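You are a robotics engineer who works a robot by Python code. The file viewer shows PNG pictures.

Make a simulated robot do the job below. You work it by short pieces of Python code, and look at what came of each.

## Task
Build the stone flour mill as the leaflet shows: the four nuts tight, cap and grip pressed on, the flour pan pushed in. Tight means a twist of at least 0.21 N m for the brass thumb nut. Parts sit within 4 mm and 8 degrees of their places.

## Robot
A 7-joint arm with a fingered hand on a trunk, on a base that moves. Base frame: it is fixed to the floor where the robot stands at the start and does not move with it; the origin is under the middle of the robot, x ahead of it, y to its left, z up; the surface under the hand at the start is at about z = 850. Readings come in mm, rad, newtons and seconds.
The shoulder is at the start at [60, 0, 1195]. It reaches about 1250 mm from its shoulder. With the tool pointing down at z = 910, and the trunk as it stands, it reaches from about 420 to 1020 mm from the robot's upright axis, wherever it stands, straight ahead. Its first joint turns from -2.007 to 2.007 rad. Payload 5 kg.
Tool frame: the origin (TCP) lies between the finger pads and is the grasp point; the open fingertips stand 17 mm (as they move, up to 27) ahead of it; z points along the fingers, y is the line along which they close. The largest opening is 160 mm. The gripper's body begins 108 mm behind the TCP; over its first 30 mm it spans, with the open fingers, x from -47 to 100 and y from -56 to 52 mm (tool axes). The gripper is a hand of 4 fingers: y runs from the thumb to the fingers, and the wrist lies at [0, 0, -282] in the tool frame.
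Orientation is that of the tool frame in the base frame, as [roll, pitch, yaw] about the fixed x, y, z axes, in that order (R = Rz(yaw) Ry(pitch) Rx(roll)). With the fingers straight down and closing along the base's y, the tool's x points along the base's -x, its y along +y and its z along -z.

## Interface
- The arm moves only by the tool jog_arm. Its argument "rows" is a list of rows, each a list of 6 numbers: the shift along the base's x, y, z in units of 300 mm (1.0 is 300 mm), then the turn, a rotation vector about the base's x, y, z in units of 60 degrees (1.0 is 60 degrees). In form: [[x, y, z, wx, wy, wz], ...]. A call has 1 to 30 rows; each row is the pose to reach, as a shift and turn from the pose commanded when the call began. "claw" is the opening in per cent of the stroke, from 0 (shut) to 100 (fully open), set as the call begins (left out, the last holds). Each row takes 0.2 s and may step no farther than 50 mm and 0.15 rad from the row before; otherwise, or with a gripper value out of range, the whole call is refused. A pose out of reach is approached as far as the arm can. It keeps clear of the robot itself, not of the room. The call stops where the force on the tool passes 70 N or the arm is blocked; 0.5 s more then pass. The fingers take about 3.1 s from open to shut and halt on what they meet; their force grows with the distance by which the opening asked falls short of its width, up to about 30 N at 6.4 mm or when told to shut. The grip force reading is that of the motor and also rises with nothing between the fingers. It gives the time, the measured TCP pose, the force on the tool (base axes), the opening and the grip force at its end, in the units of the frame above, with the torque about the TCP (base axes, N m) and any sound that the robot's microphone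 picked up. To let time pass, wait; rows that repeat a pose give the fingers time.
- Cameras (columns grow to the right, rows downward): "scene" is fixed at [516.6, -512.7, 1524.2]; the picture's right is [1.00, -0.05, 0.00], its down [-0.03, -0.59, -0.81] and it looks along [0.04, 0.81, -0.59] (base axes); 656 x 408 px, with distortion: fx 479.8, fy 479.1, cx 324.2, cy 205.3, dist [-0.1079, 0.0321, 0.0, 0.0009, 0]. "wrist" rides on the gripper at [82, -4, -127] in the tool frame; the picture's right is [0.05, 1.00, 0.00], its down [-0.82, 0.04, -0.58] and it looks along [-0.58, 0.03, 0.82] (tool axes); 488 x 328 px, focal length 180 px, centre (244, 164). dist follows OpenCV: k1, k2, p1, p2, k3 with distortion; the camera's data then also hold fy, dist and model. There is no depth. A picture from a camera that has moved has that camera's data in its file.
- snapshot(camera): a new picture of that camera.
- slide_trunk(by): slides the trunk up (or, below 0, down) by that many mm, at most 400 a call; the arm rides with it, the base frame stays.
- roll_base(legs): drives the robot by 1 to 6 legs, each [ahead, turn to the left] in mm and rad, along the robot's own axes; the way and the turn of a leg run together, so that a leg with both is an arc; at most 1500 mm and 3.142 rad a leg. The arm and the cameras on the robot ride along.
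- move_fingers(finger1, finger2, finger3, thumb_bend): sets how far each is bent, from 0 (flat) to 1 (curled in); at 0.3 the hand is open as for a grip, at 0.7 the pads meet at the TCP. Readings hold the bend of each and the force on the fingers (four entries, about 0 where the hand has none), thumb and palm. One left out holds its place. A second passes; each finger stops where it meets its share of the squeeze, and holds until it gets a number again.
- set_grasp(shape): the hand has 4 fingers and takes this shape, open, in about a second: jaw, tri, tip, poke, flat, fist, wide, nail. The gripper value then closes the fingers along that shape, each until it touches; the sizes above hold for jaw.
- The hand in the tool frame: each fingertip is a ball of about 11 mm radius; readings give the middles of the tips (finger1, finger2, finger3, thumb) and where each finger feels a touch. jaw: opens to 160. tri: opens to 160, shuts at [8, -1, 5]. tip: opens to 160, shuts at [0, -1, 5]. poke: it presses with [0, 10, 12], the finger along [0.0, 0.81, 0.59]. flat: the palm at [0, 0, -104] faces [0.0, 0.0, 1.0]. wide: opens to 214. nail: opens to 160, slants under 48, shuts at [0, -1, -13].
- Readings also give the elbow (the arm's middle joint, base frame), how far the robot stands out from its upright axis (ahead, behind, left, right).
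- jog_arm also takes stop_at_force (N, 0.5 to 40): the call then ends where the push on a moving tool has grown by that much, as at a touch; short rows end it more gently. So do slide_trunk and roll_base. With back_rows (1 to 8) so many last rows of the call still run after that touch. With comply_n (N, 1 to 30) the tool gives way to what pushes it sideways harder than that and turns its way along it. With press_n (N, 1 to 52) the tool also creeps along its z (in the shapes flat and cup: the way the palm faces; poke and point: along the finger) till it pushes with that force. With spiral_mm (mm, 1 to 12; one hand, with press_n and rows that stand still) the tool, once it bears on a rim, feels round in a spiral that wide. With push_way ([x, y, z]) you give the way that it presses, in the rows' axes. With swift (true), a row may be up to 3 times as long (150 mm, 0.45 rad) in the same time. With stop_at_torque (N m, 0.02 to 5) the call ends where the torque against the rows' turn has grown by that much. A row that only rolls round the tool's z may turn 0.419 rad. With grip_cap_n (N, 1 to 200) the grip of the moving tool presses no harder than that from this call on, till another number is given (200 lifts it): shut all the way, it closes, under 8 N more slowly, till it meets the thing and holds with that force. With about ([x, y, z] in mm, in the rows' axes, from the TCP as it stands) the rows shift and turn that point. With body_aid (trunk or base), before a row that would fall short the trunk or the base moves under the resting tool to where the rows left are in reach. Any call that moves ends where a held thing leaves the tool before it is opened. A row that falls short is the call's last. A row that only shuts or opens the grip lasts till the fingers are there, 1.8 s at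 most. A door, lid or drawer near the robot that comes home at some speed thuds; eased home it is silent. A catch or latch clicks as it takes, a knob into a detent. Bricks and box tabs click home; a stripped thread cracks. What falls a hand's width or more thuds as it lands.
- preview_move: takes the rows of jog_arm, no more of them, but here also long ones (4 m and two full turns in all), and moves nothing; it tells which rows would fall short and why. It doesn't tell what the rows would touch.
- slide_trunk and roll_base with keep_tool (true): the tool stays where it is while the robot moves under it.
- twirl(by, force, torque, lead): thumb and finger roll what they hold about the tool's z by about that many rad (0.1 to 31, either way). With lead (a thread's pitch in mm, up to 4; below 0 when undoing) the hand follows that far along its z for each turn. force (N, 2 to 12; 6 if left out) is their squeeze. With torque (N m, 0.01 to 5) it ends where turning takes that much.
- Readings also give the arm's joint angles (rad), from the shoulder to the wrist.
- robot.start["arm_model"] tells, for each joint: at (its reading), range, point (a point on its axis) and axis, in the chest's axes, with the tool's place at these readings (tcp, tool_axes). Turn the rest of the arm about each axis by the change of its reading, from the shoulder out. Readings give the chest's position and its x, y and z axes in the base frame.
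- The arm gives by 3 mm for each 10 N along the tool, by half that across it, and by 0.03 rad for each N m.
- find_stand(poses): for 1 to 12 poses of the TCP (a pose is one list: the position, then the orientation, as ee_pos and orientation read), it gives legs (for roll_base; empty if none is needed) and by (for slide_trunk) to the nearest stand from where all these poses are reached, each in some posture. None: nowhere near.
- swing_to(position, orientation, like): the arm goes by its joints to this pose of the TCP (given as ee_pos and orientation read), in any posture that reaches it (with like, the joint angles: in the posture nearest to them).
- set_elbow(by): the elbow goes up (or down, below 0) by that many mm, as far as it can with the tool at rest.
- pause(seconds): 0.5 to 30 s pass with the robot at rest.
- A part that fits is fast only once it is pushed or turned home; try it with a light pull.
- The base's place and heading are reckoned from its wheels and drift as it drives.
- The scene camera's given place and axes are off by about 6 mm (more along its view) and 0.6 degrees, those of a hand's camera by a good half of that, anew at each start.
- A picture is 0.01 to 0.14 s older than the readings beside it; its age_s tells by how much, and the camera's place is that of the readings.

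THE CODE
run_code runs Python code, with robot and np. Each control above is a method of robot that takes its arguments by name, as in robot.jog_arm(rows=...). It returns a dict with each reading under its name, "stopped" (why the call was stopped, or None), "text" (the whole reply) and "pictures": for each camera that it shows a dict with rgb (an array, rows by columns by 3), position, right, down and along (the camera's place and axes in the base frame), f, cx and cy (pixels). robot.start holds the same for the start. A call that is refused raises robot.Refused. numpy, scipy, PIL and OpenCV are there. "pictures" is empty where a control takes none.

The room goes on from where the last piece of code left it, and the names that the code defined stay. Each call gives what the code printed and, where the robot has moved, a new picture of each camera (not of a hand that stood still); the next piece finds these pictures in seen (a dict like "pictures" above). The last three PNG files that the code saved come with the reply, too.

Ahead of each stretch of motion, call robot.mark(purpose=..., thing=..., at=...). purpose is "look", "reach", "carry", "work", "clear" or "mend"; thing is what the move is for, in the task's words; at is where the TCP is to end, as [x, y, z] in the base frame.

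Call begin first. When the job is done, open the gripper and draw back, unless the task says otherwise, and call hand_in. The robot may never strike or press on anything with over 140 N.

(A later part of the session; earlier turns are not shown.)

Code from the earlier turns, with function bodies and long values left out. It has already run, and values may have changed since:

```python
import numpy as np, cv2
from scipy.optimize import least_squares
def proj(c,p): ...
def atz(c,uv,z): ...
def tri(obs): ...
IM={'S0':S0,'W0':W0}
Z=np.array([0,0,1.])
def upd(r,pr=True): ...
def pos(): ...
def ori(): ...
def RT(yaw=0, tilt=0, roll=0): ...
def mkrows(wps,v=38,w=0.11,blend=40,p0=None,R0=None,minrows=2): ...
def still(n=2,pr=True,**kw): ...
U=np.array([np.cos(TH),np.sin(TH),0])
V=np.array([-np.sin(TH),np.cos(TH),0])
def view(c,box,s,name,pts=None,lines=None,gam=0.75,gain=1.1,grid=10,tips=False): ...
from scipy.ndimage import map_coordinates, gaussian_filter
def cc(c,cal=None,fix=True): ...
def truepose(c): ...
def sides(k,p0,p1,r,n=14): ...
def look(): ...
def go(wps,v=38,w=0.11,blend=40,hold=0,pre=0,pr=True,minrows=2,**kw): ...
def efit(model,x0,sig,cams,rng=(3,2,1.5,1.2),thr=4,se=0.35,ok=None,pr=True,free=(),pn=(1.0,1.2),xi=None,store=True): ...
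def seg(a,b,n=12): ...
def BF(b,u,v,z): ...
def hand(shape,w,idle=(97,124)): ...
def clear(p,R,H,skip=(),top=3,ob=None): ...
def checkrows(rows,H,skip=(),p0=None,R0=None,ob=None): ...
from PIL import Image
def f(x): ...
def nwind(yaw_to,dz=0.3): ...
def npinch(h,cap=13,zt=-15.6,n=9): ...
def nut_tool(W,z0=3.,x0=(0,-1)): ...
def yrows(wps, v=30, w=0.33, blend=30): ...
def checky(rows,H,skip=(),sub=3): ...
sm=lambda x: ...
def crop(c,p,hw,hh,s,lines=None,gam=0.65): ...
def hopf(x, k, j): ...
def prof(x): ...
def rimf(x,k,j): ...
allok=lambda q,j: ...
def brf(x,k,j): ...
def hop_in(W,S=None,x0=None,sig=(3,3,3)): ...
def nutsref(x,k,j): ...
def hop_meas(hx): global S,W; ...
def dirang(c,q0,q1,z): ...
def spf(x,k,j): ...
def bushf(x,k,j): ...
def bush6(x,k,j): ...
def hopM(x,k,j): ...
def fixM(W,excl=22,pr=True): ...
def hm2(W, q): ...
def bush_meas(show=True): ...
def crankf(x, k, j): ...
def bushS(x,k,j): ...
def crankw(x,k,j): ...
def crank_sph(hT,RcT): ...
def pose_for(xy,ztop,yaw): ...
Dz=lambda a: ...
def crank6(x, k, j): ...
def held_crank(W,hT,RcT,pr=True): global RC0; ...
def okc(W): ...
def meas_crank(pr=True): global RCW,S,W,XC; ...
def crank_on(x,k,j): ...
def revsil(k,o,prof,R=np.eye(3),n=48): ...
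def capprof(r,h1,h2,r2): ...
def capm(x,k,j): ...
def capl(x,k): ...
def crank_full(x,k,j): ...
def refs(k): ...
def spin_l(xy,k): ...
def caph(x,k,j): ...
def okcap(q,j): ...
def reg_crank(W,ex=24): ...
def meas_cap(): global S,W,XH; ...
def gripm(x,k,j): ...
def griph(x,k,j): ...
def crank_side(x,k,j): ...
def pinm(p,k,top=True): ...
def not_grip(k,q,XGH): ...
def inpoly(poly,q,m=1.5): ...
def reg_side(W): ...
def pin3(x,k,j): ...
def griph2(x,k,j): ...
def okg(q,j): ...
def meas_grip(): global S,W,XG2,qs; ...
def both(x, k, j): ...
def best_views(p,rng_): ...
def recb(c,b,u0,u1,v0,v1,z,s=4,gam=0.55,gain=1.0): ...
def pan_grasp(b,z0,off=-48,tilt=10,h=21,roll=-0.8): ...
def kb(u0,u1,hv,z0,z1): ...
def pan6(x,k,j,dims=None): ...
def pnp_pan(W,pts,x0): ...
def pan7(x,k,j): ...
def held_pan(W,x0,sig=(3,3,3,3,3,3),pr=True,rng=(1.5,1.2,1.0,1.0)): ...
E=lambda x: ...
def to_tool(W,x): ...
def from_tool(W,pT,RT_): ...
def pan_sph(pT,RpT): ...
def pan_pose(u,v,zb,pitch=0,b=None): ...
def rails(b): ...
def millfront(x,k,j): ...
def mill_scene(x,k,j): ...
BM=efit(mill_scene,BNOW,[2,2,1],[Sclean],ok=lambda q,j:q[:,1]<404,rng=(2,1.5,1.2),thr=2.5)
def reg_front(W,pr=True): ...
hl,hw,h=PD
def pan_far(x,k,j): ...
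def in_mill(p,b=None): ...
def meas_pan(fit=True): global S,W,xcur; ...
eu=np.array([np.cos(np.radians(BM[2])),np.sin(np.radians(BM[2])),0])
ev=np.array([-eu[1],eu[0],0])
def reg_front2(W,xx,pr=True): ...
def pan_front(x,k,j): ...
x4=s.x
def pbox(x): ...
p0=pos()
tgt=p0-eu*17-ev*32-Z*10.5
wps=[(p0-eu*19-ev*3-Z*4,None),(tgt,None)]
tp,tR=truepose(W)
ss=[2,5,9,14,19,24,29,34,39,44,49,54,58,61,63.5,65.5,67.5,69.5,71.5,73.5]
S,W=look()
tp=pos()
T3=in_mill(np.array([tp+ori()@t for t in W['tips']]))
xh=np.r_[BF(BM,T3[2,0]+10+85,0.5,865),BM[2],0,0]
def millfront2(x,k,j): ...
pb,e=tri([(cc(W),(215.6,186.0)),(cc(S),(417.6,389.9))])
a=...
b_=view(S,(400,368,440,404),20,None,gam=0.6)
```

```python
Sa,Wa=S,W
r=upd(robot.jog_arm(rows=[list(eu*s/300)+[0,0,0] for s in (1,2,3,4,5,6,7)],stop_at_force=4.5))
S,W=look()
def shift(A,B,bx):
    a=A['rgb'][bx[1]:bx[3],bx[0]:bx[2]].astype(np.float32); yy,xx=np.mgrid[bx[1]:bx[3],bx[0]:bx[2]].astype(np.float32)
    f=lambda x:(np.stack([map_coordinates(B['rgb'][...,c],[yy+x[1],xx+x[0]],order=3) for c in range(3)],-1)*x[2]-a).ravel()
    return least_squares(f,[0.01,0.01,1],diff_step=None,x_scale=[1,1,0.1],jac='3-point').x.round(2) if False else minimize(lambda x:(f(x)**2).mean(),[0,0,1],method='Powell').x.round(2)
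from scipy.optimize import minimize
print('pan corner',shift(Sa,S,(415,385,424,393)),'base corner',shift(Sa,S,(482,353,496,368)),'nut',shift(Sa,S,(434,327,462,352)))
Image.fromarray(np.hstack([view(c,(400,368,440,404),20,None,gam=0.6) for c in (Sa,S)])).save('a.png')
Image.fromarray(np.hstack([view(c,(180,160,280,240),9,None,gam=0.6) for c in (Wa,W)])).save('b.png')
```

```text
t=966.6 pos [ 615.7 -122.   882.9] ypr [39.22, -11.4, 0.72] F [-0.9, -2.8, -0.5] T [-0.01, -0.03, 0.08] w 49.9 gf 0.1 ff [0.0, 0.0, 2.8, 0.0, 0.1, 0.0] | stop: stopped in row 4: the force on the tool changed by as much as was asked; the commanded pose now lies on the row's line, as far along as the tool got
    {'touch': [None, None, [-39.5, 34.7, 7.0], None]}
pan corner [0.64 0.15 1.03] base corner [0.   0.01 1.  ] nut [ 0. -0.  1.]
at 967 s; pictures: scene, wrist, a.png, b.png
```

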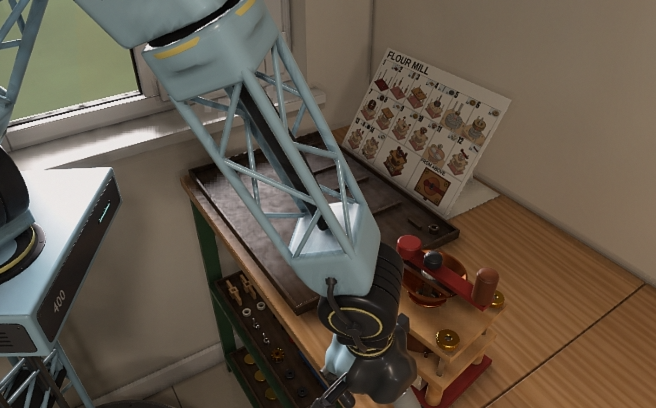

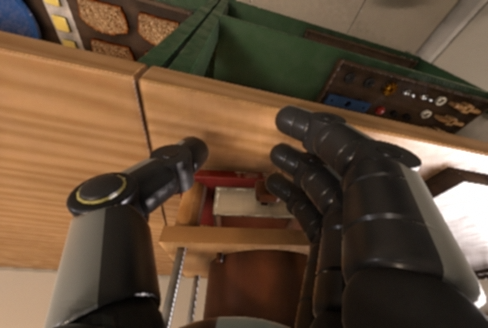

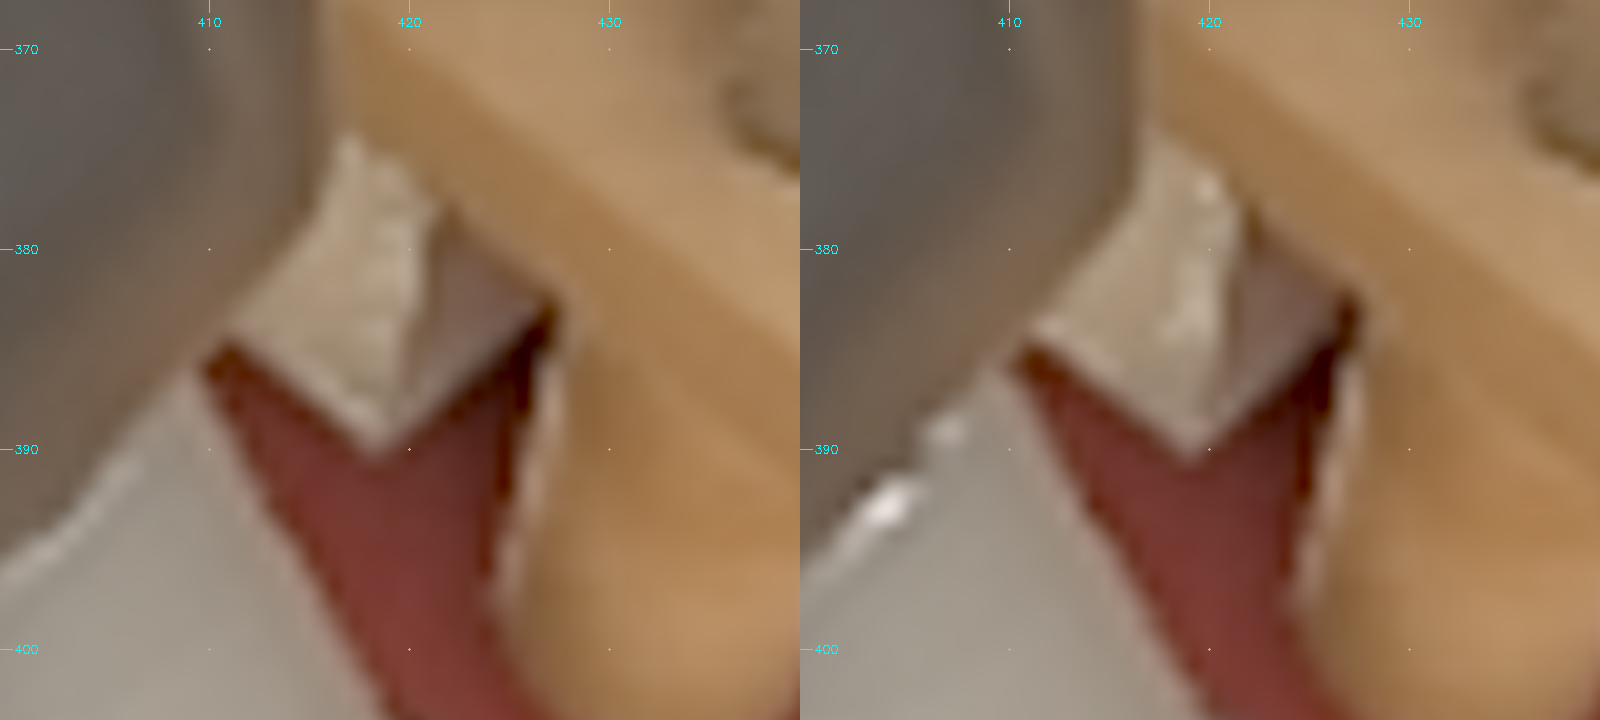

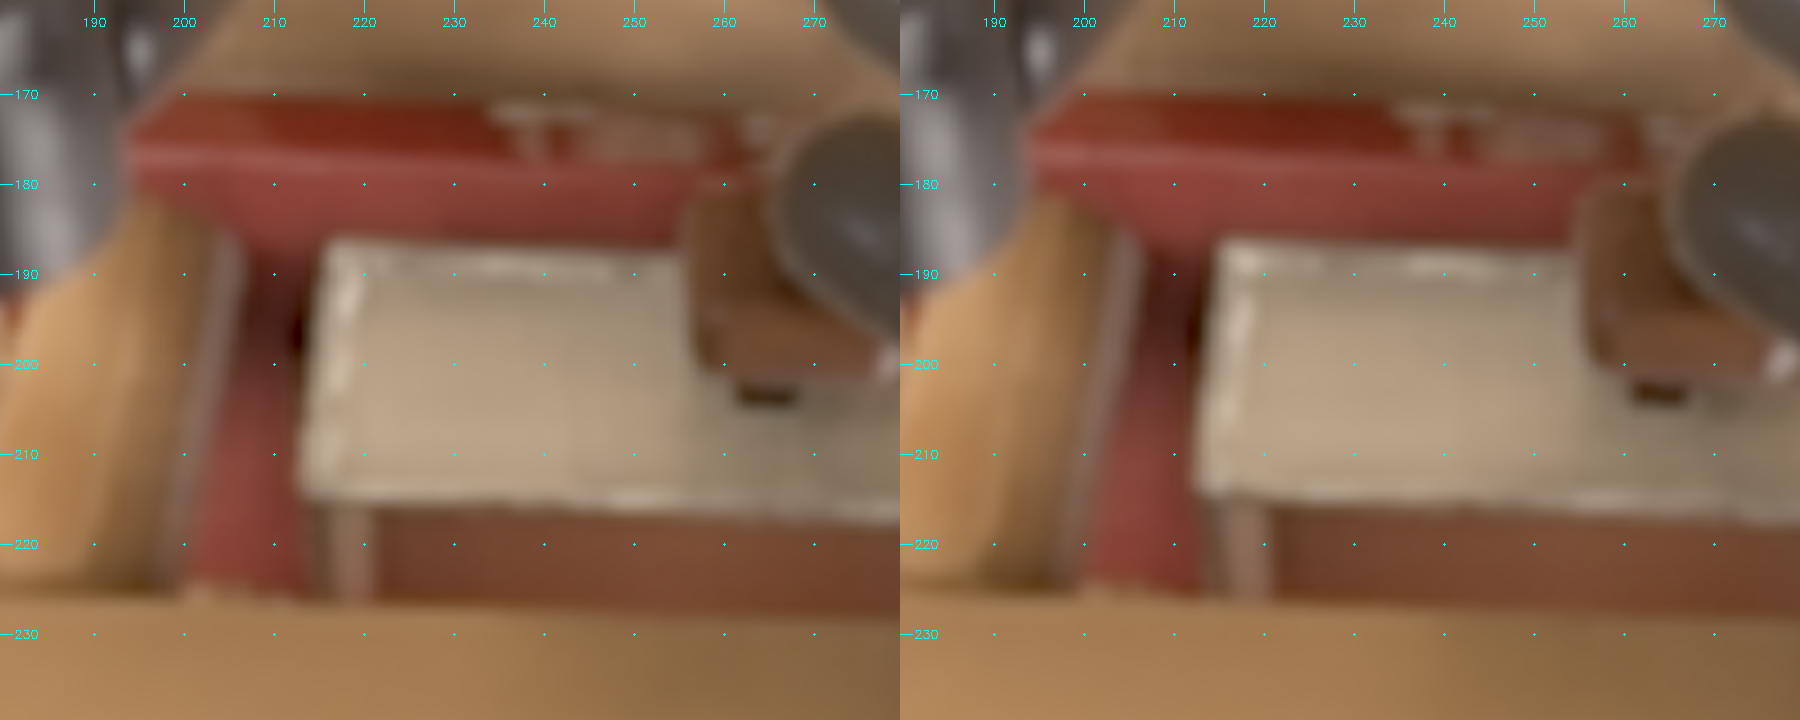

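```python
p0=pos(); pend=BF(BM,-205,105,1010)
wps=[(p0-eu*62+Z*14,None),(pend,RT(30,10,0))]
rows=mkrows(wps,v=30,blend=[40]); print(len(rows),robot.preview_move(rows=rows)['text'][:120],checkrows(rows[2:],hand('jaw',160),skip=('table',)))
robot.mark(purpose='clear',thing='flour pan',at=pend.tolist())
r=go(wps,v=30,blend=[40],claw=100,grip_cap_n=200)
S,W=look()
view(S,(330,215,520,408),6,'a.png',gam=0.6,grid=20)
view(W,(60,100,320,328),5,'b.png',gam=0.6,grid=20)
```

```text
10 every row is in reach
fingertips at the last pose, as now bent (base frame): [[424.0, -49.0, 999.0], [450.0, -34.0, 1004 [(69.3, 0, 'deck', [-30, 91, 6]), (78.4, 1, 'deck', [-30, 91, 6]), (80.2, 2, 'deck', [-30, 91, 6])]
t=969.0 pos [ 466.1  -64.2 1009.6] ypr [29.77, -10.03, -0.09] F [0.4, -0.7, 0.0] T [0.03, -0.02, -0.02] w 159.7 gf 0.0 ff [0.1, 0.1, 0.0, 0.0, 0.0, 0.0] | stop: None
at 969 s; pictures: scene, wrist, a.png, b.png
```

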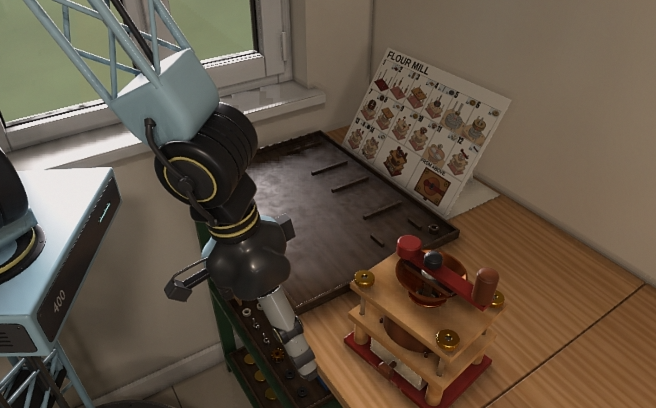

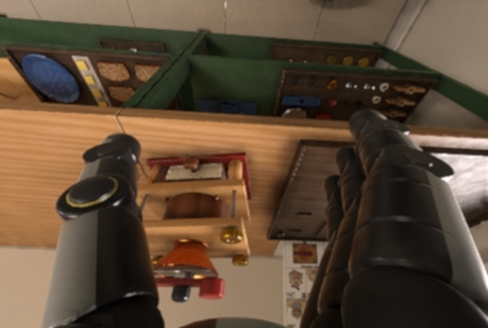

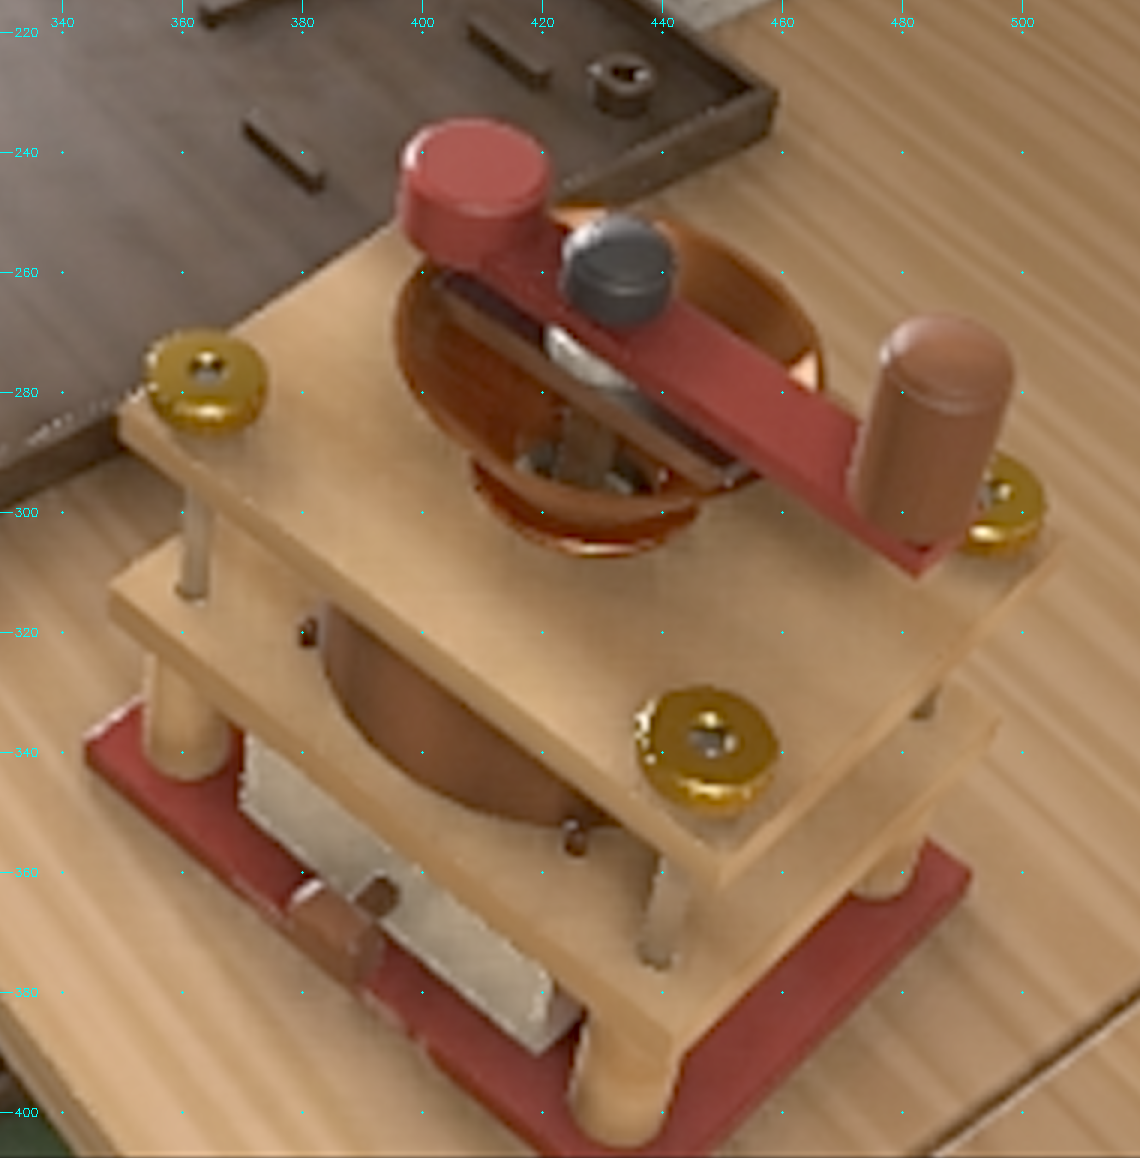

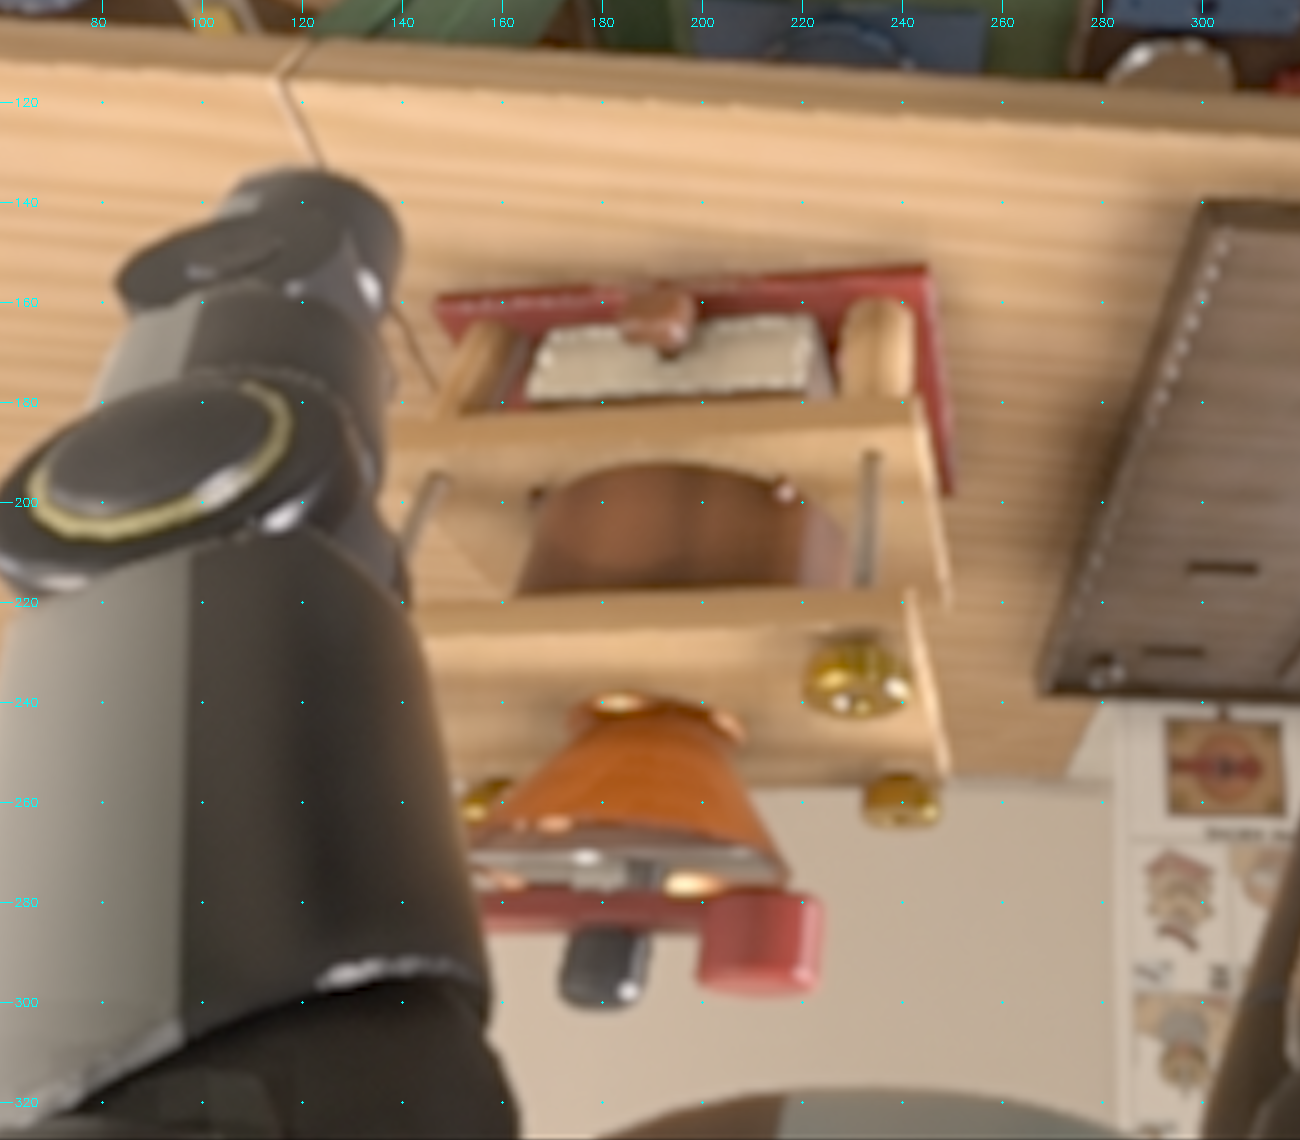

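```python
BM2=efit(mill_scene,BM,[2,2,1],[S],ok=lambda q,j:(q[:,1]<404)&~((abs(q[:,0]-386)<12)&(abs(q[:,1]-372)<12)),rng=(2,1.5,1.2),thr=2.5)
def pf(x,k,j):
    b=[x[0],x[1],x[3]]; return [seg(BF(b,-hl,-hw+2,x[2]),BF(b,-hl,-8,x[2]),14),seg(BF(b,-hl,24,x[2]),BF(b,-hl,hw-2,x[2]),10),seg(BF(b,-hl,hw,x[2]+2),BF(b,-hl,hw,x[2]+22),8),seg(BF(b,-hl+2,-hw,x[2]),BF(b,-hl+12,-hw,x[2]),5)]
xf=efit(pf,np.r_[BF(BM2,0,0,864.2),BM2[2]],[3,3,0.6,2],[S],ok=allok,rng=(2,1.5,1.2),thr=2.5)
print('pan in mill frame',in_mill(xf[:3],BM2),'yaw',xf[3]-BM2[2])
# leaflet, view from above
best=[]
pl=(897+0.565*(905-869.5))*U-70*V+Z*905
for n,c in IM.items():
    if n[0]=='W' and 'tcp' in c:
        k=cc(c); dep=(pl-k['position'])@k['along']; q=proj(k,pl)
        if dep>20 and 40<q[0]<450 and 35<q[1]<295 and hm2(c,q[None])[0]: best.append((round(float(np.linalg.norm(pl-k['position']))),n))
best.sort(); print(best[:6])
def rectleaf(c,s=5):
    gz=np.linspace(975,856,int(137*s)); gv=np.linspace(0,-125,int(125*s)); zz,vv=np.meshgrid(gz,gv,indexing='ij')
    P=(897+0.565*(zz.reshape(-1,1)-869.5))*U+vv.reshape(-1,1)*V+zz.reshape(-1,1)*Z
    q=proj(cc(c),P).reshape(*zz.shape,2).astype(np.float32); o=cv2.remap(c['rgb'].astype(np.float32),q[...,0],q[...,1],cv2.INTER_CUBIC)
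    return (255*np.clip(o/255,0,1)**0.6).astype(np.uint8)
Image.fromarray(np.hstack([rectleaf(IM[n]) for _,n in best[:2]]+[rectleaf(S)])).save('a.png')
```

```text
fit [693.14 -19.19  38.23] sd [0.15 0.19 0.12] n 99 mad 0.2 []
fit [694.33 -19.83 864.27  38.67] sd [0.29 0.54 0.59 0.35] n 37 mad 0.07 []
pan in mill frame [[  0.54  -1.24 864.27]] yaw 0.43984667681458234
[(306, 'W38'), (459, 'W152'), (460, 'W148'), (461, 'W151'), (462, 'W149'), (463, 'W146')]
at 969 s; pictures: a.png
```

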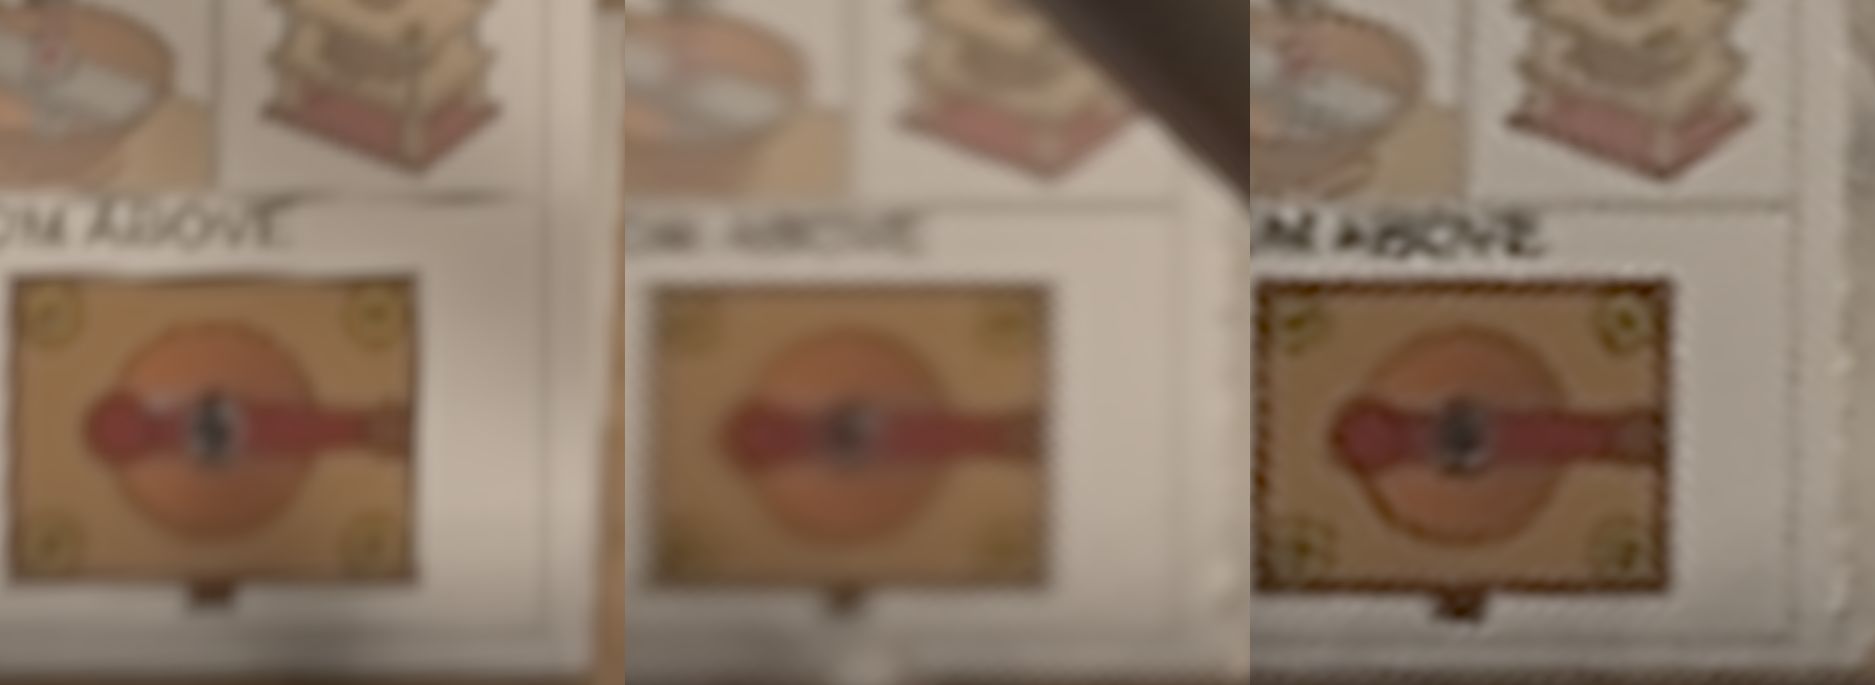

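Request:
hand_in()

```text
Handed in.
```

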